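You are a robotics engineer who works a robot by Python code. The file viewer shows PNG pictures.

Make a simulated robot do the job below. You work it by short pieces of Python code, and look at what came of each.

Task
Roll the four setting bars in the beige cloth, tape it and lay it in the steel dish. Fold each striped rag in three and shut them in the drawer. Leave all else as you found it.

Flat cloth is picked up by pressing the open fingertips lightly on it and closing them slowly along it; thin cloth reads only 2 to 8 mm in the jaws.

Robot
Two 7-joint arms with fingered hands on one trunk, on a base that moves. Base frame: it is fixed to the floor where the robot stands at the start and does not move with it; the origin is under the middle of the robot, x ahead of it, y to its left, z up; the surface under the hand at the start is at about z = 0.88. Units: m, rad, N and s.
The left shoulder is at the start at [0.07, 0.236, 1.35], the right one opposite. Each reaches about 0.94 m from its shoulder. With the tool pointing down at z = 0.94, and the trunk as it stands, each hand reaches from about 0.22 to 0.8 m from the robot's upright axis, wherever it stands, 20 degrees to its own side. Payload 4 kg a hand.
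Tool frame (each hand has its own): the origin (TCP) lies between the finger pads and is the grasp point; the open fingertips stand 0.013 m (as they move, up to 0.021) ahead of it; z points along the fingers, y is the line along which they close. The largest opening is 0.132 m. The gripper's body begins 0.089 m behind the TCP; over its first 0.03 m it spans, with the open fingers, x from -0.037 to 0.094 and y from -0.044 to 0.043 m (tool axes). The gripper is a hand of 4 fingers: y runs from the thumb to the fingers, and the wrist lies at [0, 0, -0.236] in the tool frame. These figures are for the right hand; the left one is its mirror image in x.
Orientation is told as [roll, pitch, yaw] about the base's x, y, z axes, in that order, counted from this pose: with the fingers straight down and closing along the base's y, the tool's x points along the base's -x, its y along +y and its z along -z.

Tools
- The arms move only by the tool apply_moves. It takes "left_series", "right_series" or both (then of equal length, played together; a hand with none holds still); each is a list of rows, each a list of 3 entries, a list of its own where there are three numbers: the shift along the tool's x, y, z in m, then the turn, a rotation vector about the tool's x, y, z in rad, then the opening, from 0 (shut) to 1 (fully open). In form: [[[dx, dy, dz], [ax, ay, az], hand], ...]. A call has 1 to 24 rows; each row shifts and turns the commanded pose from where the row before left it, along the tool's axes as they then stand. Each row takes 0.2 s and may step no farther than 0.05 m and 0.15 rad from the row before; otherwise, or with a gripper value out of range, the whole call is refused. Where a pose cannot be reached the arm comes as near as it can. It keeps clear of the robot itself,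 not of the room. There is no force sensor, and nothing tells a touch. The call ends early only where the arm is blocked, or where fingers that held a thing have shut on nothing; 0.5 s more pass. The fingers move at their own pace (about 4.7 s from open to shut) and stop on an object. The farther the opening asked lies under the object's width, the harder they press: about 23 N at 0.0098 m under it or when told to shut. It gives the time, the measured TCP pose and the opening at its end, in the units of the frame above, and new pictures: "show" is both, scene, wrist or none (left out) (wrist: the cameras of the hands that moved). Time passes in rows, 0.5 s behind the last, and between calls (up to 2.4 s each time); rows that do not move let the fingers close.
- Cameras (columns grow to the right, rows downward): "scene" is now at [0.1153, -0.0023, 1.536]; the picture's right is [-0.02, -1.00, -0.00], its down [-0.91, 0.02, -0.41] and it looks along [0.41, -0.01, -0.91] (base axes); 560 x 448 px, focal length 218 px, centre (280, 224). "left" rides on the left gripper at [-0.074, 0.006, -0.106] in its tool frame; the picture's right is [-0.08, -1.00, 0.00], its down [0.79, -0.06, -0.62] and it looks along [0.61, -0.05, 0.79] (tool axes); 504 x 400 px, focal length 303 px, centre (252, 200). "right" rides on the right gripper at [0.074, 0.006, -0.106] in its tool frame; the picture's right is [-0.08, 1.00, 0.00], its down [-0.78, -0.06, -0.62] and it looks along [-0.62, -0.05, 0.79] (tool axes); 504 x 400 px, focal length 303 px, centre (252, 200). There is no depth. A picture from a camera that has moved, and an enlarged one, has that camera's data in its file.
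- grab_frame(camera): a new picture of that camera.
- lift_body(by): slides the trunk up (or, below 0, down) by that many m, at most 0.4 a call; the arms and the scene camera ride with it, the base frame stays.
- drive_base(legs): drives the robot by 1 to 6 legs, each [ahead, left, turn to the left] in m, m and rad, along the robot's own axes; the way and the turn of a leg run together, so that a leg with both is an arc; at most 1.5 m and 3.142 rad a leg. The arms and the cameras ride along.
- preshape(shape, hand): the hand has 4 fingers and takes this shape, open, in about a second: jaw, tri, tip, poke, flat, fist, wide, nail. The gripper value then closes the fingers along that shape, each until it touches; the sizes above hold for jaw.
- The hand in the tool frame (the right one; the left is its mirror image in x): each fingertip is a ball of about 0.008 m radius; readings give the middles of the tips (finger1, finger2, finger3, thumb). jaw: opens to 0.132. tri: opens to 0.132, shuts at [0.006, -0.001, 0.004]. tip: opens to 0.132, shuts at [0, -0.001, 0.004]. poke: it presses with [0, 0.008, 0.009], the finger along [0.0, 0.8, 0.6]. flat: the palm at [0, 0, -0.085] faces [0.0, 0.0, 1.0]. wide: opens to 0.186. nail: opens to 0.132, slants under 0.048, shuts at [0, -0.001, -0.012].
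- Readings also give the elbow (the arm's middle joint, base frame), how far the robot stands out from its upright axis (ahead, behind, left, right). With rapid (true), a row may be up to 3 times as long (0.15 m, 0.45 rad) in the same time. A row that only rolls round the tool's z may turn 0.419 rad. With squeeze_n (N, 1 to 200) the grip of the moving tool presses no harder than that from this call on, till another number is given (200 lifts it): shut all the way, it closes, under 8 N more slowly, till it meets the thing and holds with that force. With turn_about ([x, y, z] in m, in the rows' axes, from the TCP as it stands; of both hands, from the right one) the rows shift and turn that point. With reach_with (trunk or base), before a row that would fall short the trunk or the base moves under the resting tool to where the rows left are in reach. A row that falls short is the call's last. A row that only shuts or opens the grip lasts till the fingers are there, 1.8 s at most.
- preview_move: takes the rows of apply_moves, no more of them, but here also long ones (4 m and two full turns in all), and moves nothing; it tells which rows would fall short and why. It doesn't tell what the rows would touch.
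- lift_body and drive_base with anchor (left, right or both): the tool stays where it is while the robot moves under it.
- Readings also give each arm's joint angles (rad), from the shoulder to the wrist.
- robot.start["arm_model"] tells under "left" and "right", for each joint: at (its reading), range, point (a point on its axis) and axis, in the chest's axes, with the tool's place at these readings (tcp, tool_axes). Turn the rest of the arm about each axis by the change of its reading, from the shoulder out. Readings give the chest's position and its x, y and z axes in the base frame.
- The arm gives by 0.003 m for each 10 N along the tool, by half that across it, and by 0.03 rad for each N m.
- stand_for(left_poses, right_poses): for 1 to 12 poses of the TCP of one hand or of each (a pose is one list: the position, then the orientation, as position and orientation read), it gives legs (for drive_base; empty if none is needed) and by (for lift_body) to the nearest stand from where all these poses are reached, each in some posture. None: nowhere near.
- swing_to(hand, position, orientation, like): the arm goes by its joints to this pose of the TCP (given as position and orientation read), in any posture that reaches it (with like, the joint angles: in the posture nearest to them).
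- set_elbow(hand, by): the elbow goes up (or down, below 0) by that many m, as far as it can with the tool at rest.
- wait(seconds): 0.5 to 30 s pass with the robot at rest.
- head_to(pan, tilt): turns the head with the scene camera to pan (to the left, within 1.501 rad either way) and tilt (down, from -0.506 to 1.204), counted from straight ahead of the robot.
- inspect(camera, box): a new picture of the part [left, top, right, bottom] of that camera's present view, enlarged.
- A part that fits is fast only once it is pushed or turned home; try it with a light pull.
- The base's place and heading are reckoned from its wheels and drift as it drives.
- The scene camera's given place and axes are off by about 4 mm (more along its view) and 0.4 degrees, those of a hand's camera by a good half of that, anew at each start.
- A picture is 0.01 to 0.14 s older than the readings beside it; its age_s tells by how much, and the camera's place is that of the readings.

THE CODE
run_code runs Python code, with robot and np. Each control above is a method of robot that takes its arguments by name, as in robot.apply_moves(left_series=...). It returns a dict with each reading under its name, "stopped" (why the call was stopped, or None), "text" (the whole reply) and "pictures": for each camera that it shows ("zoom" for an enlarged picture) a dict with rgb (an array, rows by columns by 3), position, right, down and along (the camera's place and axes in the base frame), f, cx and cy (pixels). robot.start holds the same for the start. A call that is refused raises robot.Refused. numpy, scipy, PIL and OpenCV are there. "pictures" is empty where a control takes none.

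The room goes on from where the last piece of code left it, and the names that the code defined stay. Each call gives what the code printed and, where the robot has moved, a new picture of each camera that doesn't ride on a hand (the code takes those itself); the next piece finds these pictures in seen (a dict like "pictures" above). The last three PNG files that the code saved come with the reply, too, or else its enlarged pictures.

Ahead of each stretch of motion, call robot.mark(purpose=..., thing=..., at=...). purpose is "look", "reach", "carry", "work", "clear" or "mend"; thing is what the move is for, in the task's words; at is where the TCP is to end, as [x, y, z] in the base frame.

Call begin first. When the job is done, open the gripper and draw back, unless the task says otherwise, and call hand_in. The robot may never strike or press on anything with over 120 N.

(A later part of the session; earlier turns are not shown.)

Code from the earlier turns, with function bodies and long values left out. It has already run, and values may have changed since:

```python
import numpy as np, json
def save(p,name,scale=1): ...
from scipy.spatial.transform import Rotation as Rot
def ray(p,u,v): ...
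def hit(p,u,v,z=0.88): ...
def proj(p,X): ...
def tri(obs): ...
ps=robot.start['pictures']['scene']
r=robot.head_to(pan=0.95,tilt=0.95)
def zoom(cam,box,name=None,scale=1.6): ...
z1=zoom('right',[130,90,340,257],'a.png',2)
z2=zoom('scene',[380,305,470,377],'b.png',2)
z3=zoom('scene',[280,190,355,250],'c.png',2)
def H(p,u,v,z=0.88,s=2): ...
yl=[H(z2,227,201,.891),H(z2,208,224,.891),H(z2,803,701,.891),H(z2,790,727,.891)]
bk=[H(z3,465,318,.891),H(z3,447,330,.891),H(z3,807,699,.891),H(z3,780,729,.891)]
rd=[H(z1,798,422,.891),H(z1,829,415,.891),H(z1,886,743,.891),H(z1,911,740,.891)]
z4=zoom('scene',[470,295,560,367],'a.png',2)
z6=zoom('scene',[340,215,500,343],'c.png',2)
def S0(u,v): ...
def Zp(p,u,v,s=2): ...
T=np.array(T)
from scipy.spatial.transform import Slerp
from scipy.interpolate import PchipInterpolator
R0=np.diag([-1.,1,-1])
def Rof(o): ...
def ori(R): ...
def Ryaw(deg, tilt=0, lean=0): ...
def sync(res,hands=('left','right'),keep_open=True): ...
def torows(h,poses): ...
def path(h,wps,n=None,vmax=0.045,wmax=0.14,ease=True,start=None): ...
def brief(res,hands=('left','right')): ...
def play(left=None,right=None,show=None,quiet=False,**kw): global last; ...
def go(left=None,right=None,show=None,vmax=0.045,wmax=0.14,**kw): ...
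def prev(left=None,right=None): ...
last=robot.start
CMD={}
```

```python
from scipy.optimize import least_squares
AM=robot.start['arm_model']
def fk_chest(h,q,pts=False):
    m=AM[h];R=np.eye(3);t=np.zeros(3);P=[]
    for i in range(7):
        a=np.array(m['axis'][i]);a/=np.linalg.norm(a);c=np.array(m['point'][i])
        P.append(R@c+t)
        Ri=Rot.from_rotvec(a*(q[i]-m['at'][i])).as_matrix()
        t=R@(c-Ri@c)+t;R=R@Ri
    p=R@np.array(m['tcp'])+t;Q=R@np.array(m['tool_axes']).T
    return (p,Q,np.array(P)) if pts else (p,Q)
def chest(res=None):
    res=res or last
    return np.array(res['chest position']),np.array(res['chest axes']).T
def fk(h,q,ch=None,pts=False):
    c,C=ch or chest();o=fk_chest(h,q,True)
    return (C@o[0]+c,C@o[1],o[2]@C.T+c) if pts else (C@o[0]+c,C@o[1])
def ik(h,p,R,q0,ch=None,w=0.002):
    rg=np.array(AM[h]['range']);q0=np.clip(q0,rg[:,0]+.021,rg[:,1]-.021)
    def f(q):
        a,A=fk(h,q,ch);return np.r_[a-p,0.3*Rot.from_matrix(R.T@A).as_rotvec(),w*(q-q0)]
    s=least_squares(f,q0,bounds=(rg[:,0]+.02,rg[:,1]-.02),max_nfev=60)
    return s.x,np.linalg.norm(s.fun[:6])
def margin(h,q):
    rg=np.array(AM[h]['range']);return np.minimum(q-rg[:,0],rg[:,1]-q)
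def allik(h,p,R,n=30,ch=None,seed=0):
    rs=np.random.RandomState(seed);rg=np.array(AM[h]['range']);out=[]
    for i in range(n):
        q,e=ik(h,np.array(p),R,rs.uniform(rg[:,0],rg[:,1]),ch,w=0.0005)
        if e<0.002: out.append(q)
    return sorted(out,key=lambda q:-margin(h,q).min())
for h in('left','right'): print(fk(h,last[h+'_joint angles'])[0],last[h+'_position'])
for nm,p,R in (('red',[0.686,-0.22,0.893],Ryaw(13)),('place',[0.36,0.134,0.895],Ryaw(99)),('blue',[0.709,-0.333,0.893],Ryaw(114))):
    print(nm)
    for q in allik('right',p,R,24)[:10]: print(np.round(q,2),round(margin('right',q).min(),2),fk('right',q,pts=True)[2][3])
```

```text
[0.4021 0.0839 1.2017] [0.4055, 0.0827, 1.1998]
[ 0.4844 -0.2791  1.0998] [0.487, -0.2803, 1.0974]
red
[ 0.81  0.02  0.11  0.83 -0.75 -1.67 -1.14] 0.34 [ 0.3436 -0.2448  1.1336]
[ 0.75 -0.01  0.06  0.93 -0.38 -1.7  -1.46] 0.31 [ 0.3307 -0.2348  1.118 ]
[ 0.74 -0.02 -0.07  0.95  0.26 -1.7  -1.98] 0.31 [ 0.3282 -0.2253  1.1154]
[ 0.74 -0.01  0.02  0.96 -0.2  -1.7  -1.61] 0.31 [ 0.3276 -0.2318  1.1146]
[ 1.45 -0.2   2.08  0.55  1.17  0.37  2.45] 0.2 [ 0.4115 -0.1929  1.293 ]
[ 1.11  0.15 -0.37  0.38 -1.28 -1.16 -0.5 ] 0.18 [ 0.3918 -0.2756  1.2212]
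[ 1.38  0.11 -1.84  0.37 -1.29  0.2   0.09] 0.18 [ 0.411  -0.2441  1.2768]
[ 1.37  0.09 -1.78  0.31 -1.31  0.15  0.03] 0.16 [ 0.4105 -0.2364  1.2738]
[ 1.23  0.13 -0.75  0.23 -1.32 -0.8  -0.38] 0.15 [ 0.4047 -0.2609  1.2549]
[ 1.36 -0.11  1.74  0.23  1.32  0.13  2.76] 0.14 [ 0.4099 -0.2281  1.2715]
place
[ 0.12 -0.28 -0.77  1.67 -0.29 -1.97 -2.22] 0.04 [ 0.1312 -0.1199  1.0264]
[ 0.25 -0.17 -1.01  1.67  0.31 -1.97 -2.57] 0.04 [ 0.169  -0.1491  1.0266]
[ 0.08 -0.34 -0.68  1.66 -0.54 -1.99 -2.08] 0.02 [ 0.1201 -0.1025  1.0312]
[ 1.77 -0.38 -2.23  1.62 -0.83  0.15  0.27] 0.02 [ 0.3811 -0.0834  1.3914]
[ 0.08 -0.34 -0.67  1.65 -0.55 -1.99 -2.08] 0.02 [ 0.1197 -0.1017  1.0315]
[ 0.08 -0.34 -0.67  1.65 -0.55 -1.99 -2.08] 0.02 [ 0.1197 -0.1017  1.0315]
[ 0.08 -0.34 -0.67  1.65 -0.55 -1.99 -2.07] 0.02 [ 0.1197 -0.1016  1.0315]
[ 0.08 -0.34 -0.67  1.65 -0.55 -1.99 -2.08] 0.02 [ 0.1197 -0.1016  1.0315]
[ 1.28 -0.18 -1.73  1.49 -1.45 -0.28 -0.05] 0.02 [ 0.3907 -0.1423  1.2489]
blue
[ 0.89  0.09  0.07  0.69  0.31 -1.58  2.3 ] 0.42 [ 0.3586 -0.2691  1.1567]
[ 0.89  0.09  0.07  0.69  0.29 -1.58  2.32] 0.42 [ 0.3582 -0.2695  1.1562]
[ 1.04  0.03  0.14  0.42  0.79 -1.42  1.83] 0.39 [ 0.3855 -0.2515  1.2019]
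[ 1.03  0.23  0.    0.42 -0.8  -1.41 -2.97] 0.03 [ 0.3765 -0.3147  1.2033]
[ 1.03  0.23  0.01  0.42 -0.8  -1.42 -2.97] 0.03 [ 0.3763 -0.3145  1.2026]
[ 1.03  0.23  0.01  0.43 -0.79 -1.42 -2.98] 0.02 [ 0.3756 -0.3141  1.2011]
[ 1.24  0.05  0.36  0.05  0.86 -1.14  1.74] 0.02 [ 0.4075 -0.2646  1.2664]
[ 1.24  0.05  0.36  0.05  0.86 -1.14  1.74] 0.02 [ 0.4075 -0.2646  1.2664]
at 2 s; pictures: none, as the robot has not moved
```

```python
def ikbest(h,p,R,q0,ch=None):
    rg=np.array(AM[h]['range']);mid=rg.mean(1);half=(rg[:,1]-rg[:,0])/2
    def f(q):
        a,A=fk(h,q,ch);m=np.minimum(q-rg[:,0],rg[:,1]-q)
        return np.r_[a-p,0.3*Rot.from_matrix(R.T@A).as_rotvec(),0.004*np.exp(-3*m),0.0002*(q-q0)]
    s=least_squares(f,np.clip(q0,rg[:,0]+.011,rg[:,1]-.011),bounds=(rg[:,0]+.01,rg[:,1]-.01),max_nfev=200)
    return s.x,np.linalg.norm(s.fun[:6])
qup=np.array([1.9,0.4,-2.0,1.6,-1.0,0.4,0.5])
for nm,p,R in (('yellow',[0.448,-0.092,0.893],Ryaw(97)),('redhover',[0.67,-0.22,0.98],Ryaw(13)),('red',[0.686,-0.22,0.893],Ryaw(13)),('place',[0.36,0.134,0.895],Ryaw(99)),('blue',[0.709,-0.333,0.893],Ryaw(114)),('bluehov',[0.709,-0.333,1.0],Ryaw(114))):
    for dz in (0,-0.08):
        c,C=chest();ch=(c+[0,0,dz],C)
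        q,e=ikbest('right',np.array(p),R,qup,ch);print(nm,dz,np.round(q,2),round(e,4),round(margin('right',q).min(),2),fk('right',q,ch,pts=True)[2][3])
print(robot.stand_for(right_poses=[[0.686,-0.22,0.893,0,0,0.227],[0.36,0.134,0.895,0,0,1.73],[0.709,-0.333,0.893,0,0,1.99]]))
```

```text
yellow 0 [ 1.62  0.36 -2.12  1.84 -1.05 -0.09 -0.25] 0.0 0.42 [ 0.4054 -0.3313  1.3496]
yellow -0.08 [ 1.85  0.36 -2.13  1.97 -1.05  0.07 -0.15] 0.0 0.42 [ 0.3962 -0.334   1.3444]
redhover 0 [ 1.72  0.3  -2.2   0.99 -1.14  0.43  0.52] 0.0 0.33 [ 0.4087 -0.3126  1.3812]
redhover -0.08 [ 1.89  0.3  -2.26  1.07 -1.18  0.55  0.55] 0.0001 0.28 [ 0.3985 -0.3134  1.3573]
red 0 [ 1.48  0.16 -2.18  0.62 -1.1   0.44  0.37] 0.0001 0.36 [ 0.4143 -0.265   1.3018]
red -0.08 [ 1.67  0.23 -2.21  0.84 -1.15  0.48  0.45] 0.0001 0.32 [ 0.414  -0.2907  1.2864]
place 0 [ 1.53 -0.25 -1.99  1.56 -1.16 -0.04  0.09] 0.0001 0.15 [ 0.3985 -0.1214  1.3224]
place -0.08 [ 1.78 -0.25 -1.95  1.7  -1.12  0.15  0.21] 0.0001 0.16 [ 0.3952 -0.1226  1.3262]
blue 0 [ 1.43  0.16 -2.56  0.35 -0.9   0.83 -1.42] 0.0024 0.01 [ 0.4085 -0.2749  1.2752]
blue -0.08 [ 1.6   0.22 -2.4   0.47 -1.14  0.73 -1.58] 0.0004 0.16 [ 0.4139 -0.292   1.255 ]
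bluehov 0 [ 1.65  0.24 -2.39  0.51 -1.18  0.72 -1.6 ] 0.0004 0.18 [ 0.4133 -0.297   1.3541]
bluehov -0.08 [ 1.8   0.24 -2.46  0.58 -1.27  0.81 -1.62] 0.0005 0.11 [ 0.4087 -0.2979  1.3248]
{'stopped': None, 'text': 'legs: [[0.15, 0.0, 0.0]]\nby: 0.0', 'legs': [[0.15, 0.0, 0.0]], 'by': 0.0, 'pictures': {}}
at 2 s; pictures: scene
```

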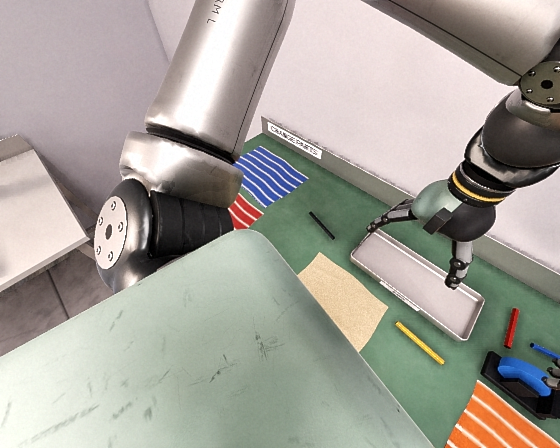

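```python
q0=np.array([-0.843, 2.372, 0.773, 2.004, -1.143, 0.346, 1.108])
for tgt in ([0.64,-0.23,1.10],[0.6,-0.24,1.15],[0.66,-0.225,1.04]):
    q1,e=ikbest('right',np.array(tgt),Ryaw(13),qup);print(tgt,np.round(q1,2),e)
    for s_ in np.linspace(0,1,9):
        p,Q,P=fk('right',q0+(q1-q0)*s_,pts=True)
        tips=[p+Q@np.array(t) for t in([0.023,0.082,0.013],[-0.023,0.082,0.013],[0,-0.085,0.013])]
        print('  ',p,'lowest',round(min(t[2] for t in tips),3),'z',Q[:,2],'elb',P[3])
print('wall',hit(ps,300,124),hit(ps,400,113),hit(ps,150,150))
```

```text
[0.64, -0.23, 1.1] [ 2.02  0.39 -2.27  1.28 -1.19  0.55  0.62] 4.4011977989246454e-05
   [ 0.4844 -0.279   1.0999] lowest 1.086 z [ 0.0042 -0.0055 -0.9999] elb [ 0.2827 -0.4615  1.509 ]
   [ 0.4822 -0.4261  1.1304] lowest 1.112 z [ 0.0918  0.0348 -0.9951] elb [ 0.1855 -0.5248  1.5066]
   [ 0.4491 -0.4968  1.1027] lowest 1.069 z [ 0.1541  0.1924 -0.9691] elb [ 0.1144 -0.5667  1.4495]
   [ 0.4397 -0.4775  1.0386] lowest 0.991 z [ 0.1825  0.4104 -0.8934] elb [ 0.0967 -0.5829  1.3645]
   [ 0.4641 -0.3888  0.9859] lowest 0.928 z [ 0.1316  0.604  -0.786 ] elb [ 0.1376 -0.5724  1.2901]
   [ 0.4985 -0.2769  0.9688] lowest 0.906 z [-0.0052  0.6895 -0.7242] elb [ 0.2189 -0.5377  1.2593]
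   [ 0.5284 -0.1944  0.9786] lowest 0.919 z [-0.1474  0.6127 -0.7764] elb [ 0.3068 -0.4839  1.2875]
   [ 0.5706 -0.1776  1.0111] lowest 0.967 z [-0.1674  0.3675 -0.9148] elb [ 0.367  -0.4175  1.3677]
   [ 0.64 -0.23  1.1 ] lowest 1.087 z [ 0.0001  0.0001 -1.    ] elb [ 0.3764 -0.3442  1.4759]
[0.6, -0.24, 1.15] [ 2.19  0.47 -2.3   1.48 -1.21  0.57  0.69] 4.1970708622199154e-05
   [ 0.4844 -0.279   1.0999] lowest 1.086 z [ 0.0042 -0.0055 -0.9999] elb [ 0.2827 -0.4615  1.509 ]
   [ 0.4786 -0.4198  1.1361] lowest 1.118 z [ 0.0924  0.0287 -0.9953] elb [ 0.1836 -0.5227  1.5117]
   [ 0.4466 -0.4826  1.1167] lowest 1.083 z [ 0.1569  0.1886 -0.9694] elb [ 0.1108 -0.5644  1.4582]
   [ 0.4402 -0.4587  1.0652] lowest 1.016 z [ 0.1882  0.4114 -0.8918] elb [ 0.0924 -0.5825  1.3767]
   [ 0.4653 -0.3707  1.0273] lowest 0.967 z [ 0.1376  0.6066 -0.783 ] elb [ 0.1332 -0.5758  1.307 ]
   [ 0.4957 -0.2639  1.0224] lowest 0.958 z [ 0.0009  0.6887 -0.725 ] elb [ 0.2129 -0.5466  1.2831]
   [ 0.5177 -0.188   1.0382] lowest 0.977 z [-0.1364  0.6068 -0.783 ] elb [ 0.2961 -0.4993  1.3192]
   [ 0.5482 -0.178   1.0699] lowest 1.026 z [-0.152   0.3606 -0.9202] elb [ 0.3471 -0.4397  1.4064]
   [ 0.6  -0.24  1.15] lowest 1.137 z [ 0.0001  0.0001 -1.    ] elb [ 0.3428 -0.3729  1.5181]
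[0.66, -0.225, 1.04] [ 1.87  0.34 -2.24  1.13 -1.17  0.49  0.57] 4.1845925458576564e-05
   [ 0.4844 -0.279   1.0999] lowest 1.086 z [ 0.0042 -0.0055 -0.9999] elb [ 0.2827 -0.4615  1.509 ]
   [ 0.4852 -0.4308  1.1254] lowest 1.107 z [ 0.0923  0.0348 -0.9951] elb [ 0.1878 -0.5258  1.503 ]
   [ 0.4505 -0.5092  1.0911] lowest 1.058 z [ 0.1516  0.1825 -0.9714] elb [ 0.1177 -0.5678  1.4441]
   [ 0.4358 -0.4962  1.0163] lowest 0.97 z [ 0.1766  0.3896 -0.9039] elb [ 0.0986 -0.583   1.3574]
   [ 0.456  -0.4096  0.9494] lowest 0.895 z [ 0.1281  0.579  -0.8052] elb [ 0.1367 -0.5704  1.2786]
   [ 0.4908 -0.2955  0.9188] lowest 0.86 z [-0.0031  0.669  -0.7432] elb [ 0.2161 -0.5326  1.2401]
   [ 0.5258 -0.2079  0.9204] lowest 0.863 z [-0.145   0.6012 -0.7858] elb [ 0.306  -0.4753  1.2577]
   [ 0.5765 -0.1837  0.9501] lowest 0.907 z [-0.1709  0.3636 -0.9157] elb [ 0.3741 -0.4049  1.3273]
   [ 0.66  -0.225  1.04 ] lowest 1.027 z [ 0.0001  0.0001 -1.    ] elb [ 0.3969 -0.328   1.4286]
wall [ 0.8616 -0.1014  0.88  ] [ 0.9167 -0.5326  0.88  ] [0.7352 0.4911 0.88  ]
at 2 s; pictures: none, as the robot has not moved
```

```python
def swingcheck(h,q0,q1):
    lo=9;zmin=9;dev=0;a=fk(h,q0)[0];b=fk(h,q1)[0];dt=9
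    for s_ in np.linspace(0,1,25):
        p,Q=fk(h,q0+(q1-q0)*s_)
        tips=[p+Q@np.array(t) for t in([0.023,0.082,0.013],[-0.023,0.082,0.013],[0,-0.085,0.013],[0.094,0,-0.09])]
        lo=min(lo,min(t[2] for t in tips));zmin=min(zmin,p[2])
        tt=np.clip((p-a)@(b-a)/((b-a)@(b-a)),0,1);dev=max(dev,np.linalg.norm(p-a-tt*(b-a)))
        dt=min(dt,min(np.linalg.norm(t-np.array([0.56,-0.364,1.017])) for t in tips))
    return round(lo,3),round(zmin,3),round(dev,3),round(dt,3)
for tgt in ([0.6,-0.24,1.2],[0.6,-0.24,1.25],[0.55,-0.26,1.2],[0.55,-0.26,1.25],[0.5,-0.28,1.2],[0.52,-0.32,1.18],[0.58,-0.32,1.2]):
    q1,e=ikbest('right',np.array(tgt),Ryaw(13),qup);print(tgt,np.round(q1,2),round(e,4),swingcheck('right',q0,q1))
    q1,e=ik('right',np.array(tgt),Ryaw(13),np.array([2.3,0.77,-2.37,2.0,-1.14,0.35,1.1]));print('     ',np.round(q1,2),round(e,4),swingcheck('right',q0,q1))
```

```text
[0.6, -0.24, 1.2] [ 2.29  0.43 -2.34  1.45 -1.24  0.69  0.65] 0.0001 (np.float64(0.974), np.float64(1.039), np.float64(0.206), np.float64(0.076))
      [ 2.33  0.4  -2.42  1.47 -1.16  0.73  0.69] 0.0 (np.float64(0.973), np.float64(1.04), np.float64(0.2), np.float64(0.081))
[0.6, -0.24, 1.25] [ 2.38  0.37 -2.39  1.38 -1.28  0.81  0.58] 0.0001 (np.float64(0.983), np.float64(1.051), np.float64(0.205), np.float64(0.088))
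      [ 2.41  0.35 -2.46  1.4  -1.2   0.85  0.63] 0.0 (np.float64(0.983), np.float64(1.051), np.float64(0.199), np.float64(0.09))
[0.55, -0.26, 1.2] [ 2.38  0.58 -2.33  1.68 -1.25  0.62  0.72] 0.0 (np.float64(1.003), np.float64(1.066), np.float64(0.199), np.float64(0.103))
      [ 2.4   0.56 -2.37  1.69 -1.21  0.64  0.74] 0.0 (np.float64(1.002), np.float64(1.066), np.float64(0.197), np.float64(0.104))
[0.55, -0.26, 1.25] [ 2.48  0.52 -2.37  1.62 -1.28  0.74  0.67] 0.0001 (np.float64(1.016), np.float64(1.081), np.float64(0.198), np.float64(0.104))
      [ 2.48  0.52 -2.38  1.62 -1.28  0.74  0.67] 0.0 (np.float64(1.016), np.float64(1.081), np.float64(0.198), np.float64(0.104))
[0.5, -0.28, 1.2] [ 2.47  0.71 -2.33  1.89 -1.28  0.57  0.78] 0.0 (np.float64(1.026), np.float64(1.086), np.float64(0.195), np.float64(0.104))
      [ 2.48  0.7  -2.35  1.89 -1.26  0.58  0.78] 0.0 (np.float64(1.025), np.float64(1.086), np.float64(0.194), np.float64(0.104))
[0.52, -0.32, 1.18] [ 2.41  0.76 -2.36  1.79 -1.3   0.52  0.64] 0.0001 (np.float64(1.006), np.float64(1.065), np.float64(0.196), np.float64(0.083))
      [ 2.45  0.73 -2.43  1.8  -1.24  0.55  0.66] 0.0 (np.float64(1.002), np.float64(1.063), np.float64(0.191), np.float64(0.087))
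[0.58, -0.32, 1.2] [ 2.34  0.6  -2.38  1.5  -1.31  0.63  0.5 ] 0.0001 (np.float64(0.977), np.float64(1.04), np.float64(0.218), np.float64(0.062))
      [ 2.39  0.56 -2.5   1.52 -1.2   0.69  0.55] 0.0 (np.float64(0.973), np.float64(1.038), np.float64(0.209), np.float64(0.07))
at 2 s; pictures: none, as the robot has not moved
```

```python
robot.mark(purpose="reach",thing="red setting bar",at=[0.686,-0.22,0.894])
res=robot.swing_to(hand='right',position=[0.55,-0.26,1.25],orientation=[0,0,0.227],like=[2.48,0.52,-2.37,1.62,-1.28,0.74,0.67])
last=res; sync(res); brief(res)
res=robot.head_to(pan=0.0,tilt=1.1); last=res; sync(res)
pr2=robot.grab_frame(camera='right')['pictures']['right']; save(pr2,'a.png',2)
```

```text
left pos [0.4059 0.0832 1.2   ] err mm [0. 0. 0.] ori [0.4 0.2 0.5] open 0.1318 
   tips [[-0.0226, 0.0745, 0.0052], [0.0002, 0.0747, 0.0042], [0.023, 0.0741, 0.0053], [0.0002, -0.0761, 0.0043]] 
   q [2.299, 0.454, -1.845, 2.145, -1.264, 0.576, -1.443] elb [0.3189, 0.3601, 1.559]
right pos [ 0.5504 -0.2603  1.2494] err mm [0. 0. 0.] ori [-0.2  0.1 13.1] open 0.132 
   tips [[0.0236, 0.0735, 0.0049], [0.0, 0.0738, 0.0049], [-0.0231, 0.0738, 0.0054], [-0.0006, -0.074, 0.0041]] 
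   q [2.461, 0.541, -2.325, 1.63, -1.333, 0.714, 0.658] elb [0.2819, -0.395, 1.5761]
t 9.8 chest [0.0047, -0.0004, 1.349] base [0.0019, -0.0002, -0.008]
at 11 s; pictures: scene, a.png
```

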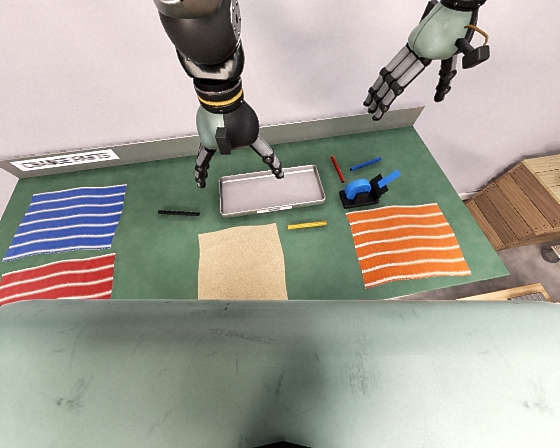

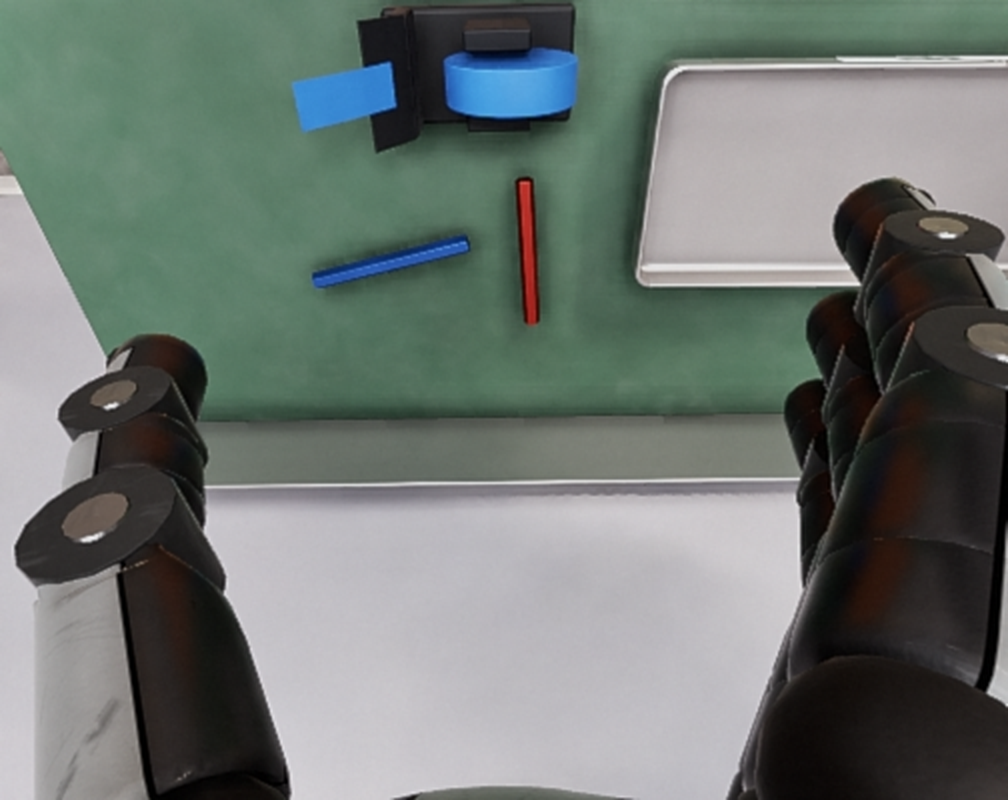

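```python
z7=zoom('right',[145,75,295,194],'a.png',2)
prev(right=[([0.67,-0.222,1.0],Ryaw(13)),([0.686,-0.22,0.893],Ryaw(13)),([0.686,-0.22,1.0],Ryaw(13)),([0.36,0.134,0.96],Ryaw(99)),([0.36,0.134,0.895],Ryaw(99)),([0.5,-0.1,1.06],Ryaw(105)),([0.69,-0.3,1.0],Ryaw(114)),([0.709,-0.333,0.893],Ryaw(114))])
```

```text
right hand would fall short: row 4, 5, 6 (row 4: the arm would meet the other arm; short by 0.181 m and 0.559 rad; another posture of the arm reaches the last pose; with reach_with the robot looks for a place from which the rows are in reach)
right fingertips at the last pose, as now bent (base frame): [[0.651, -0.383, 0.888], [0.641, -0.362, 0.888], [0.632, -0.341, 0.889], [0.778, -0.301, 0.89]]
at 11 s; pictures: scene, a.png
```

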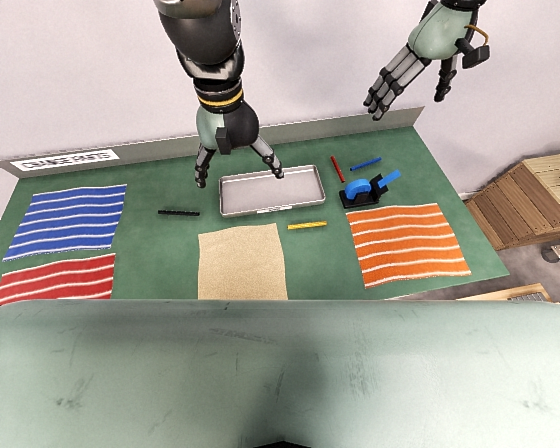

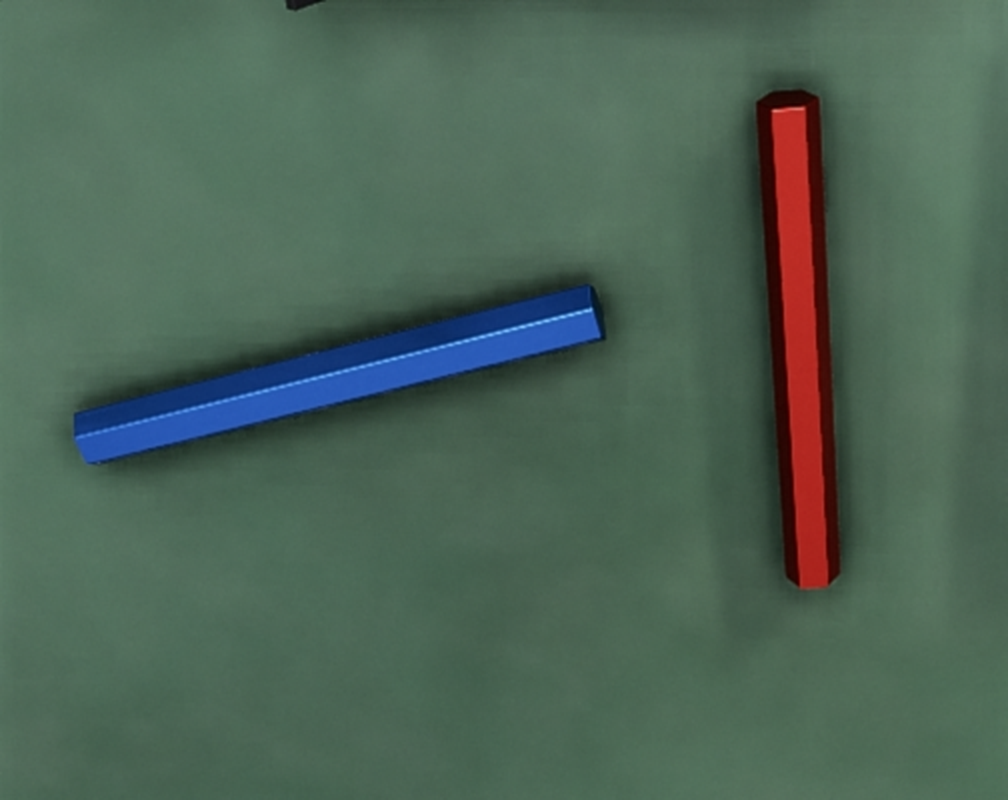

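```python
print([tri([Zp(z7,*a),Zp(z1,*b)]) for a,b in(((773,109),(798,422)),((804,108),(829,415)),((801,589),(886,743)),((827,588),(911,740)))])
a=(H(z7,773,109,.894)+H(z7,804,108,.894))/2;b=(H(z7,801,589,.894)+H(z7,827,588,.894))/2;print('red',a,b,(a+b)/2,np.degrees(np.arctan2(*(b-a)[[1,0]])))
a=(H(z7,590,309,.893)+H(z7,598,338,.893))/2;b=(H(z7,76,436,.893)+H(z7,88,463,.893))/2;print('blue',a,b,(a+b)/2,np.degrees(np.arctan2(*(b-a)[[1,0]])),np.linalg.norm(H(z7,590,309,.893)-H(z7,598,338,.893)))
robot.mark(purpose="reach",thing="black and red setting bars",at=[0.4946,0.3502,0.894])
res=go(left=[([0.48,0.31,1.04],Ryaw(72),0.04),([0.4946,0.3502,0.945],Ryaw(85),0.04)],
       right=[([0.665,-0.226,1.08],Ryaw(13),0.04),([0.687,-0.22,0.955],Ryaw(13),0.04)],vmax=0.035,show='wrist')
save(res['pictures']['left'],'a.png',2);save(res['pictures']['right'],'b.png',2)
pL=res['pictures']['left'];pR=res['pictures']['right']
```

```text
[(array([ 0.6258, -0.2382,  0.8932]), array([0.0001, 0.0001])), (array([ 0.6245, -0.2308,  0.8928]), array([0.0006, 0.0006])), (array([ 0.7492, -0.2099,  0.8906]), array([0.0002, 0.0002])), (array([ 0.747, -0.203,  0.892]), array([0.0005, 0.0005]))]
red [ 0.6249 -0.235   0.894 ] [ 0.7466 -0.2072  0.894 ] [ 0.6857 -0.2211  0.894 ] 12.862746094310845
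blue [ 0.6827 -0.2724  0.893 ] [ 0.7354 -0.3955  0.893 ] [ 0.709  -0.3339  0.893 ] -66.85083877335927 0.007556204657282489
left pos [0.4933 0.3497 0.9455] err mm [-1.3 -0.5  0.5] ori [ 0.1  0.2 85. ] open 0.0392 
   tips [[-0.023, 0.0272, 0.0048], [0.0, 0.0281, 0.0049], [0.0231, 0.0278, 0.0046], [-0.0008, -0.0291, 0.0041]] 
   q [1.794, 0.967, -2.182, 1.805, -1.124, 0.026, -0.852] elb [0.287, 0.507, 1.3819]
right pos [ 0.6875 -0.2187  0.9565] err mm [0.5 1.3 1.5] ori [ 0.   0.  12.9] open 0.0402 
   tips [[0.0229, 0.0271, 0.0053], [0.0003, 0.0275, 0.0047], [-0.0235, 0.0266, 0.0039], [-0.0006, -0.0292, 0.0041]] 
   q [1.655, 0.236, -2.218, 0.857, -1.117, 0.459, 0.476] elb [0.414, -0.2928, 1.3608]
t 15.2 chest [0.0054, 0.0012, 1.351] base [0.0019, -0.0002, -0.008]
at 15 s; pictures: scene, a.png, b.png
```

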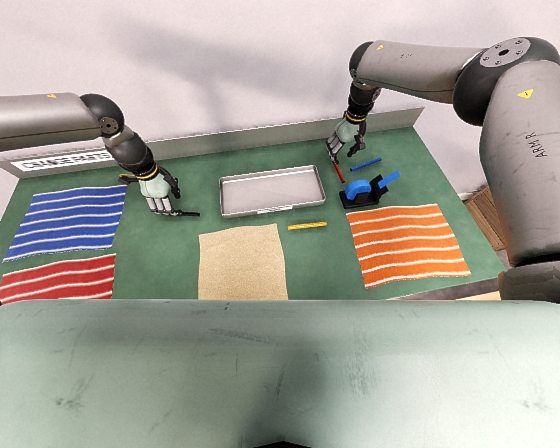

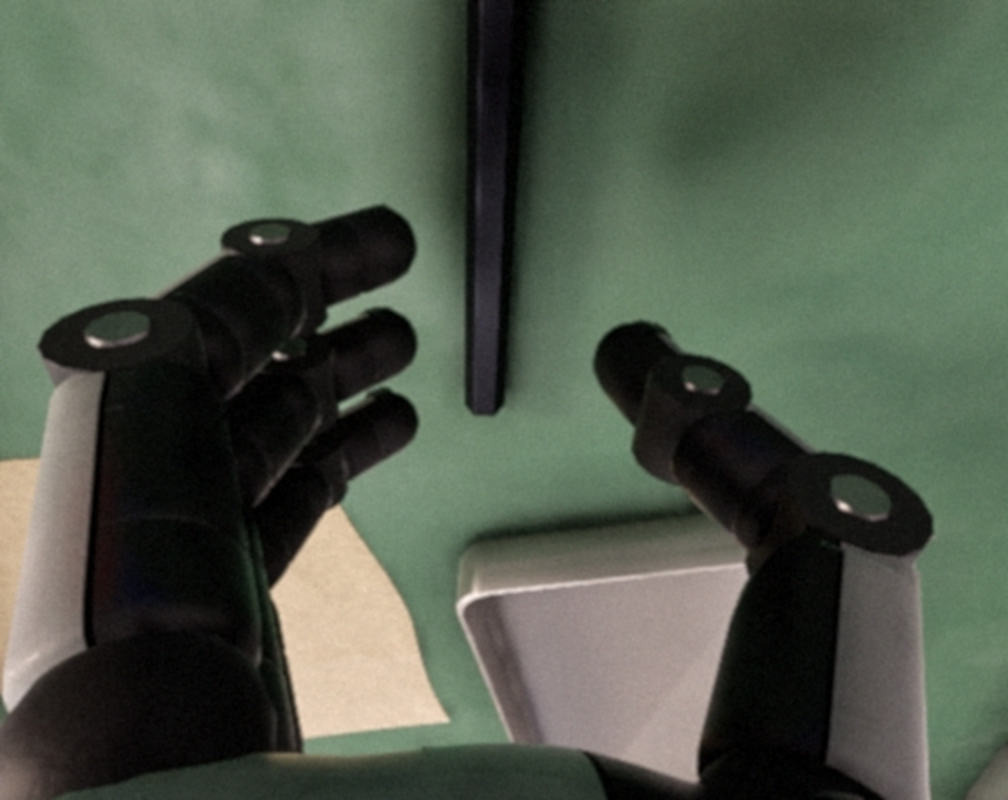

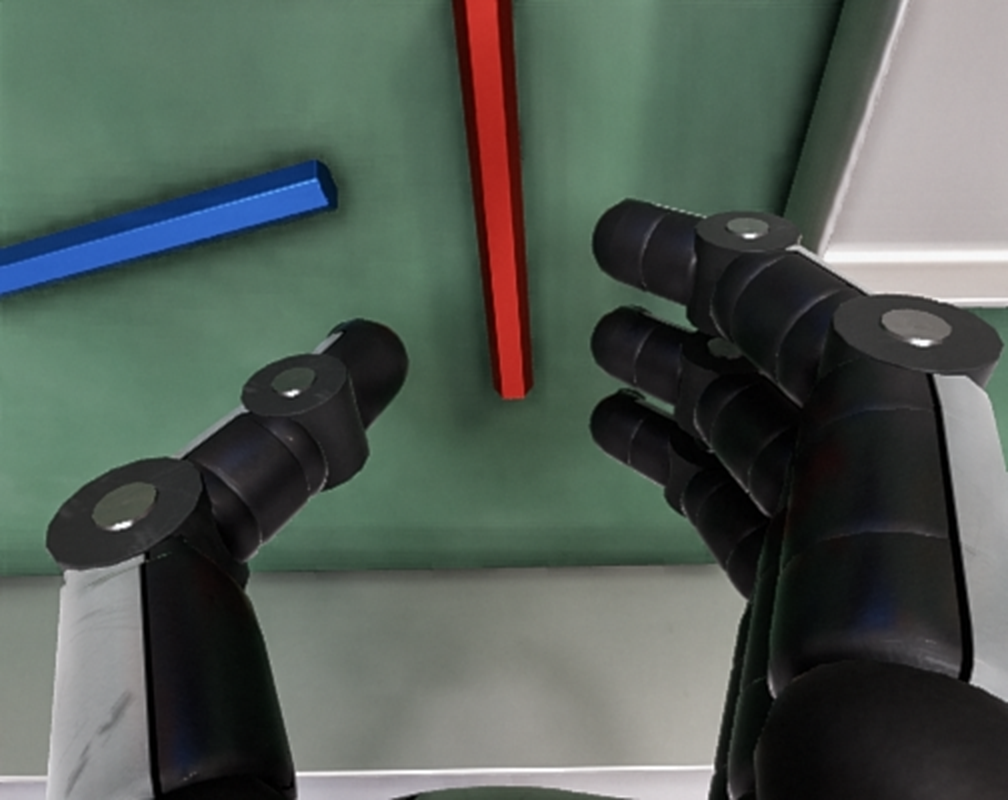

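```python
zl=zoom('left',[200,150,300,229],'a.png',2)
zr=zoom('right',[140,60,330,211],'b.png',2)
pL=robot.grab_frame(camera='left')['pictures']['left'];pR=robot.grab_frame(camera='right')['pictures']['right']
```

```text
at 15 s; pictures: a.png, b.png
```

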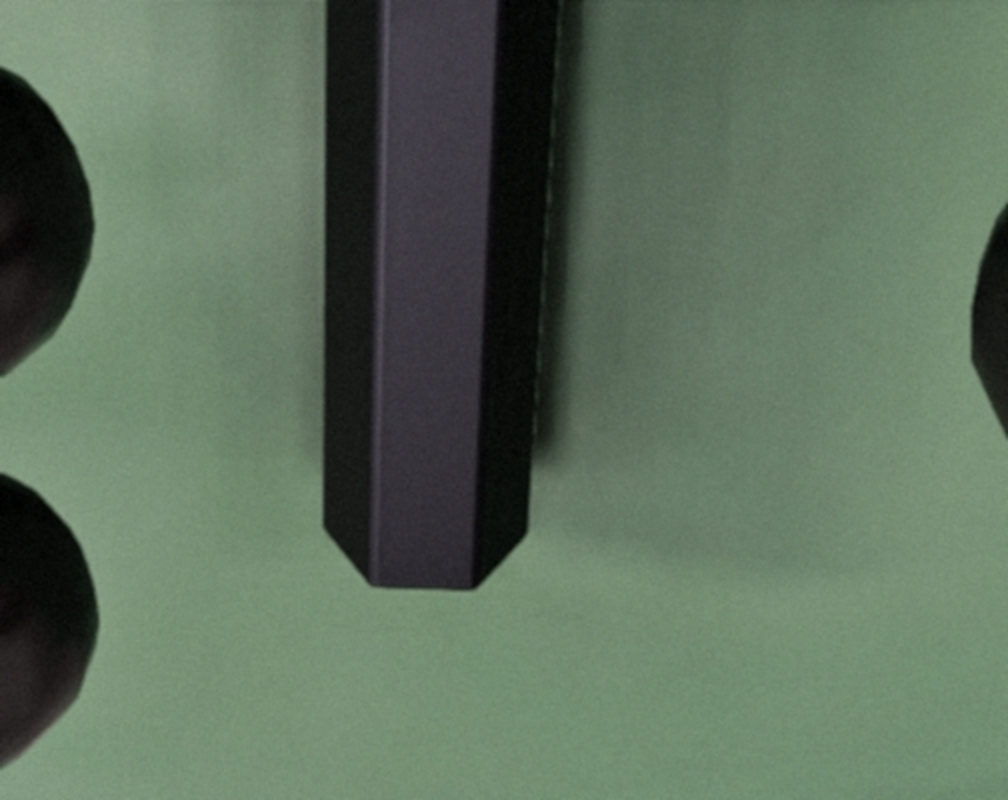

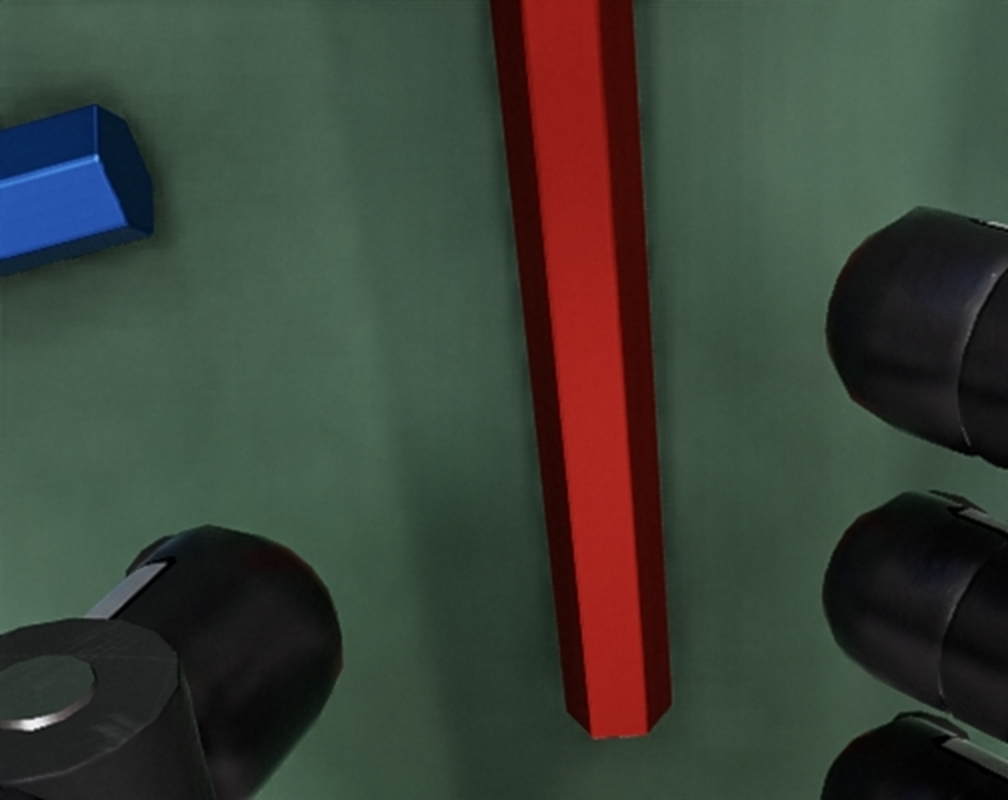

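```python
print('red end',tri([Zp(zr,592,739),Zp(z7,801,589),Zp(z1,886,743)]),tri([Zp(zr,649,736),Zp(z7,827,588),Zp(z1,911,740)]))
print('blue end',tri([Zp(zr,98,154),Zp(z7,590,309),Zp(z1,676,593)]),tri([Zp(zr,128,226),Zp(z7,598,338)]))
print('black end',tri([Zp(zl,372,586),Zp(z3,780,729)]),tri([Zp(zl,474,590),Zp(z3,807,699)]))
for z in (0.892,):
    print('black',H(zl,372,586,z),H(zl,474,590,z),H(zl,384,0,z),H(zl,497,0,z),H(pL,479,0,z),H(pL,509,0,z), 'corner width',np.linalg.norm(H(zl,324,527,z-.006)-H(zl,527,532,z-.006)))
    print('red',H(zr,592,739,z),H(zr,649,736,z),H(zr,522,0,z),H(zr,597,0,z),'corner width',np.linalg.norm(H(zr,567,708,z-.007)-H(zr,671,701,z-.007)))
print('cloth far corners from left cam',H(pL,450,722,.881))
```

```text
red end (array([ 0.7483, -0.2102,  0.8909]), array([0.0012, 0.0007, 0.0006])) (array([ 0.746 , -0.2031,  0.8922]), array([0.0014, 0.001 , 0.0008]))
blue end (array([ 0.6752, -0.2724,  0.8996]), array([0.0015, 0.0016, 0.0006])) (array([ 0.6851, -0.2708,  0.8924]), array([0.0013, 0.0013]))
black end (array([0.4842, 0.2835, 0.884 ]), array([0.0028, 0.0028])) (array([0.4924, 0.285 , 0.8872]), array([0.0038, 0.0038]))
black [0.4825 0.2922 0.892 ] [0.4894 0.2918 0.892 ] [0.4851 0.3367 0.892 ] [0.4917 0.3367 0.892 ] [0.4885 0.4106 0.892 ] [0.4951 0.4106 0.892 ] corner width 0.0139996415028294
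red [ 0.746  -0.2108  0.892 ] [ 0.7443 -0.2033  0.892 ] [ 0.6551 -0.2312  0.892 ] [ 0.654  -0.2239  0.892 ] corner width 0.014389210730097062
cloth far corners from left cam [0.4571 0.0392 0.881 ]
at 15 s; pictures: none, as the robot has not moved
```

```python
robot.mark(purpose="reach",thing="black and red setting bars",at=[0.4895,0.354,0.894])
res=go(left=[([0.490,0.354,0.92],Ryaw(87.2),0.034),([0.490,0.354,0.894],Ryaw(87.2),0.034)],
       right=[([0.6845,-0.2212,0.925],Ryaw(12.7),0.034),([0.6845,-0.2212,0.894],Ryaw(12.7),0.034)],vmax=0.018,show='wrist')
zl2=zoom('left',[190,170,330,281],'a.png',2)
zr2=zoom('right',[190,170,330,281],'b.png',2)
```

```text
left pos [0.489  0.3538 0.8946] err mm [-1.  -0.2  0.6] ori [ 0.   0.2 87. ] open 0.0332 
   tips [[-0.0225, 0.0259, 0.0048], [0.0002, 0.0248, 0.0059], [0.0234, 0.0256, 0.0064], [-0.0003, -0.026, 0.0032]] 
   q [1.651, 0.962, -2.147, 1.745, -1.054, -0.04, -0.864] elb [0.291, 0.5052, 1.3499]
right pos [ 0.6848 -0.2197  0.895 ] err mm [0.3 1.5 1. ] ori [-0.1  0.1 13. ] open 0.0324 
   tips [[0.0236, 0.0247, 0.0066], [-0.0003, 0.0243, 0.0055], [-0.023, 0.0249, 0.0059], [-0.0001, -0.0263, 0.0039]] 
   q [1.518, 0.197, -2.194, 0.724, -1.079, 0.419, 0.426] elb [0.414, -0.2791, 1.3129]
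t 16.7 chest [0.0055, 0.0012, 1.3493] base [0.0019, -0.0002, -0.008]
at 17 s; pictures: scene, a.png, b.png
```

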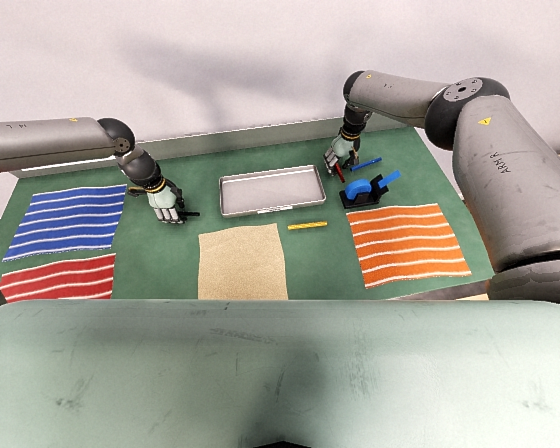

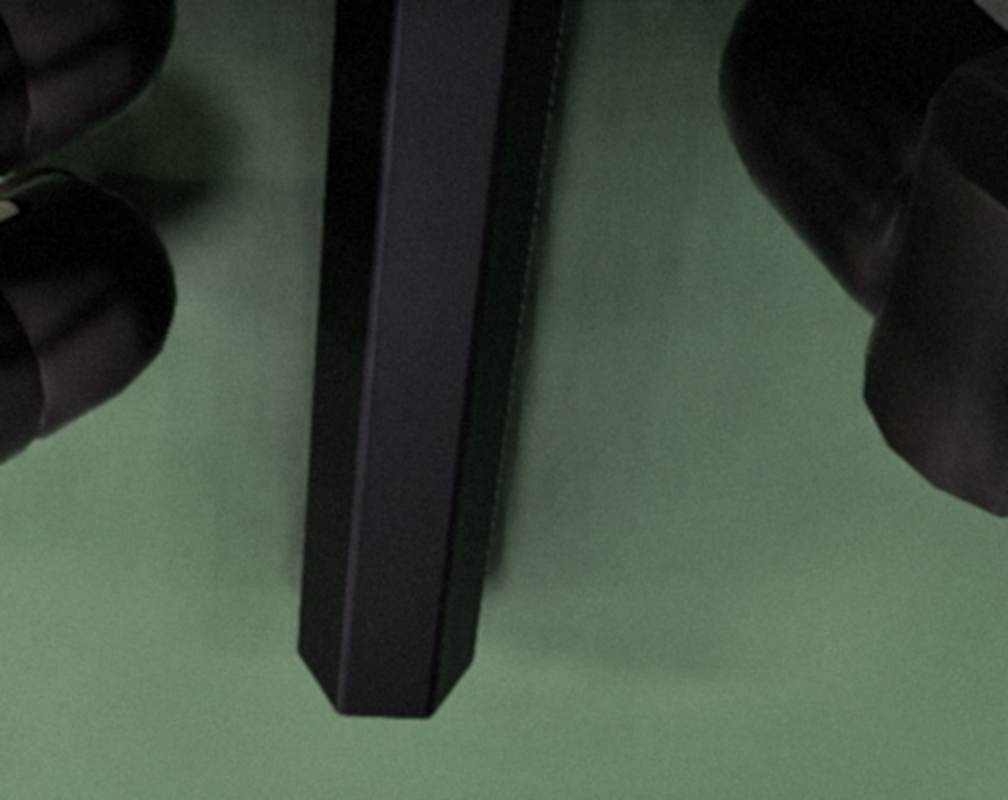

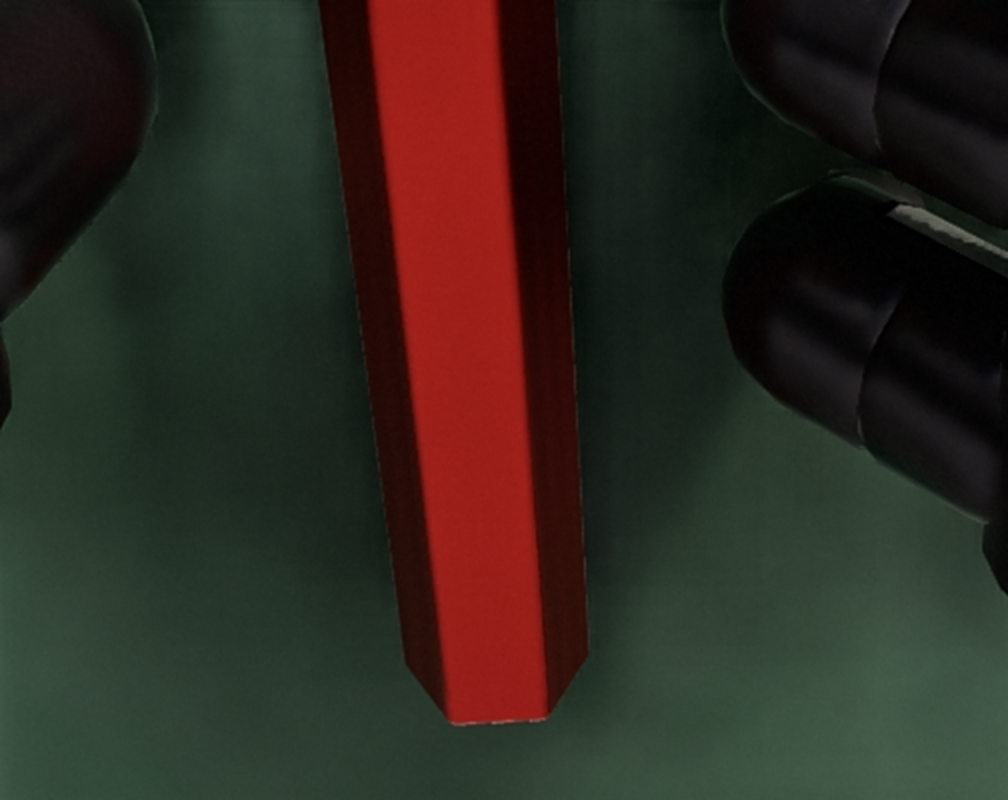

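```python
for a,b in (((338,713),(372,586)),((430,718),(474,590)),((298,651),(324,527)),((473,661),(527,532))): print('L',tri([Zp(zl2,*a),Zp(zl,*b)]))
for a,b in (((451,725),(592,739)),((547,720),(649,736)),((406,664),(567,708)),((589,655),(671,701))): print('R',tri([Zp(zr2,*a),Zp(zr,*b)]))
```

```text
L (array([0.4821, 0.287 , 0.8858]), array([0., 0.]))
L (array([0.4894, 0.2868, 0.886 ]), array([0.0001, 0.0001]))
L (array([0.4785, 0.2878, 0.88  ]), array([0., 0.]))
L (array([0.493 , 0.2878, 0.8808]), array([0., 0.]))
R (array([ 0.7464, -0.2106,  0.8914]), array([0.0001, 0.0001]))
R (array([ 0.745 , -0.2031,  0.8911]), array([0., 0.]))
R (array([ 0.7452, -0.2143,  0.8868]), array([0.0001, 0.0001]))
R (array([ 0.7416, -0.2004,  0.8871]), array([0.0002, 0.0002]))
at 17 s; pictures: none, as the robot has not moved
```

```python
res=go(left=[([0.490,0.3545,0.8865],None,0.028)],right=[([0.6845,-0.2218,0.8925],None,0.028)],vmax=0.005,quiet=True)
def grip(left=None,right=None,n=1,**kw):
    S={}
    for h,o in (('left',left),('right',right)):
        if o is not None: S[h]=[(CMD[h][0],CMD[h][1],o/0.132)]*n
    return play(S.get('left'),S.get('right'),**kw)
res=grip(left=0,right=0,squeeze_n=12,show='wrist')
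save(res['pictures']['left'],'a.png',1.5);save(res['pictures']['right'],'b.png',1.5)
```

```text
left pos [0.4916 0.3538 0.8925] err mm [ 1.6 -0.7  6. ] ori [-0.4  0.1 87. ] open 0.0124 
   tips [[-0.0226, 0.0126, 0.0056], [-0.0003, 0.0125, 0.0048], [0.023, 0.011, 0.0055], [0.0001, -0.0155, 0.0026]] 
   q [1.642, 0.958, -2.145, 1.733, -1.045, -0.044, -0.871] elb [0.2921, 0.504, 1.3479]
right pos [ 0.6852 -0.2209  0.8939] err mm [0.7 0.9 1.4] ori [-0.1  0.1 12.9] open 0.0106 
   tips [[0.0229, 0.0138, 0.0051], [-0.0007, 0.0139, 0.0057], [-0.0235, 0.0132, 0.0044], [-0.0001, -0.0138, 0.003]] 
   q [1.513, 0.19, -2.201, 0.707, -1.077, 0.428, 0.421] elb [0.4138, -0.276, 1.3111]
t 19.5 chest [0.0043, 0.0003, 1.3492] base [0.0019, -0.0002, -0.008]
at 20 s; pictures: scene, a.png, b.png
```

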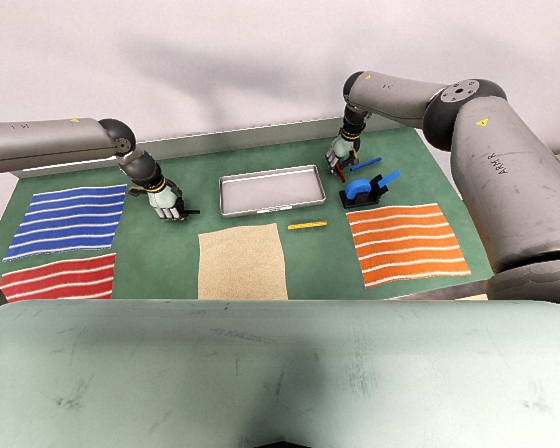

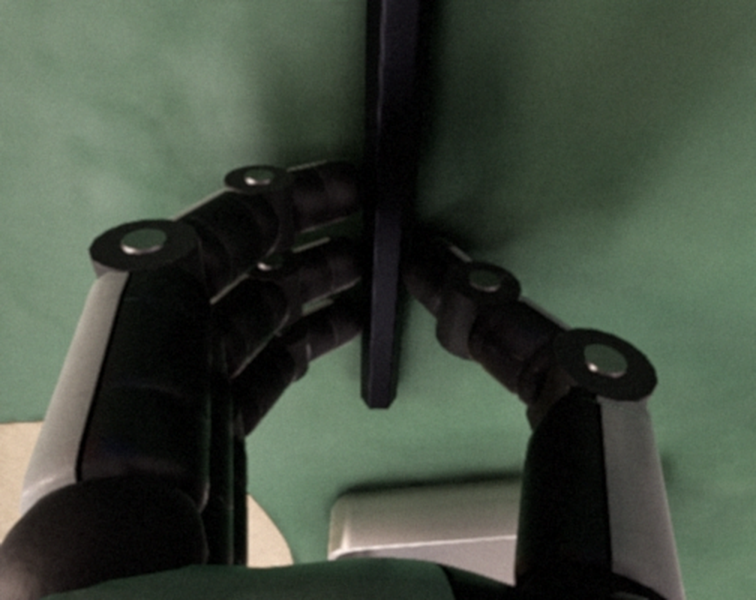

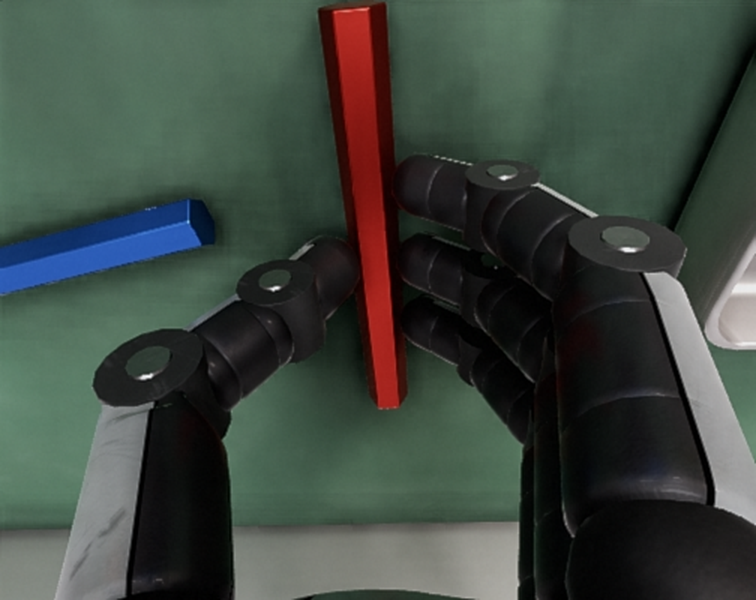

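```python
def fixcam(p,h):
    p=dict(p)
    if h=='left': p['position']=np.array(p['position'])-0.007*np.array(p['along'])
    return p
def zoom(cam,box,name=None,scale=1.6):
    r=robot.inspect(camera=cam,box=[int(b) for b in box]); p=r['pictures']['zoom']
    if name: save(p,name,scale)
    return fixcam(p,cam)
def frame(cam,name=None,scale=2):
    p=robot.grab_frame(camera=cam)['pictures'][cam]
    if name: save(p,name,scale)
    return fixcam(p,cam)
U=np.array([np.cos(np.radians(9)),np.sin(np.radians(9)),0]);V=np.array([-U[1],U[0],0]);EZ=np.array([0,0,1.])
B1=np.array([0.362,0.134,0])
robot.mark(purpose="carry",thing="black setting bar to the beige cloth",at=[0.362,0.134,0.896])
res=go(left=[([0.49,0.353,0.915],Ryaw(87.2),0,1.5),([0.45,0.28,0.955],Ryaw(92),0),(B1+[0.004,0.008,0.93],Ryaw(99),0),(B1+[0,0,0.896],Ryaw(99),0,2.5)],
       right=[([0.684,-0.221,0.92],Ryaw(13),0,1.5),([0.665,-0.2,0.98],Ryaw(20),0),([0.56,-0.13,1.01],Ryaw(60),0),([0.44,-0.08,0.98],Ryaw(99),0)],vmax=0.035,show='wrist')
save(res['pictures']['left'],'a.png',2);save(res['pictures']['right'],'b.png',2)
```

```text
t: 21.1
left_position: [0.4598, 0.2977, 0.9523]
left_orientation: [-0.004, 0.005, 1.592]
left_opening: 0.0
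left_shape: jaw
left_fingertips: [[-0.0233, 0.0051, 0.005], [-0.0003, 0.0075, 0.0048], [0.0227, 0.0035, 0.0034], [0.0, -0.0083, 0.0027]]
left_joint angles: [1.728, 0.963, -2.054, 1.981, -1.203, -0.059, -0.565]
left_elbow: [0.291, 0.505, 1.3701]
right_position: [0.6538, -0.1887, 0.9891]
right_orientation: [-0.002, 0.002, 0.461]
right_opening: 0.0
right_shape: jaw
right_fingertips: [[0.0225, 0.0028, 0.0049], [-0.0003, 0.009, 0.0065], [-0.0225, 0.0036, 0.0047], [0.0007, -0.0044, 0.0026]]
right_joint angles: [1.733, 0.326, -2.098, 1.129, -1.197, 0.335, 0.367]
right_elbow: [0.406, -0.3212, 1.388]
left joints allow a turn about the tool's z of: [2.443, -3.491]
right joints allow a turn about the tool's z of: [2.793, -3.665]
trunk travel left (down, up): [-0.829, 0.111]
robot x, y, heading: [0.0019, -0.0002, -0.008]
stands out: [0.71, 0.29, 0.58, 0.4]
chest position: [0.0058, 0.0012, 1.3492]
chest axes: [[1.0, 0.0, -0.0045], [0.0, 1.0, -0.0009], [0.0045, 0.0009, 1.0]]
head pan, tilt: [0.0, 1.1]
stopped in row 5 (right hand): the held thing left the tool; the commanded pose is now the measured one
STOPPED stopped in row 5 (right hand): the held thing left the tool; the commanded pose is now the measured one
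left pos [0.4598 0.2977 0.9523] err mm [ 97.8 163.7  56.3] ori [-0.2  0.3 91.2] open 0.0 
   tips [[-0.0233, 0.0051, 0.005], [-0.0003, 0.0075, 0.0048], [0.0227, 0.0035, 0.0034], [0.0, -0.0083, 0.0027]] 
   q [1.728, 0.963, -2.054, 1.981, -1.203, -0.059, -0.565] elb [0.291, 0.505, 1.3701]
right pos [ 0.6538 -0.1887  0.9891] err mm [ 213.8 -108.7    9.1] ori [-0.1  0.1 26.4] open 0.0 
   tips [[0.0225, 0.0028, 0.0049], [-0.0003, 0.009, 0.0065], [-0.0225, 0.0036, 0.0047], [0.0007, -0.0044, 0.0026]] 
   q [1.733, 0.326, -2.098, 1.129, -1.197, 0.335, 0.367] elb [0.406, -0.3212, 1.388]
t 21.1 chest [0.0058, 0.0012, 1.3492] base [0.0019, -0.0002, -0.008]
at 21 s; pictures: scene, a.png, b.png
```

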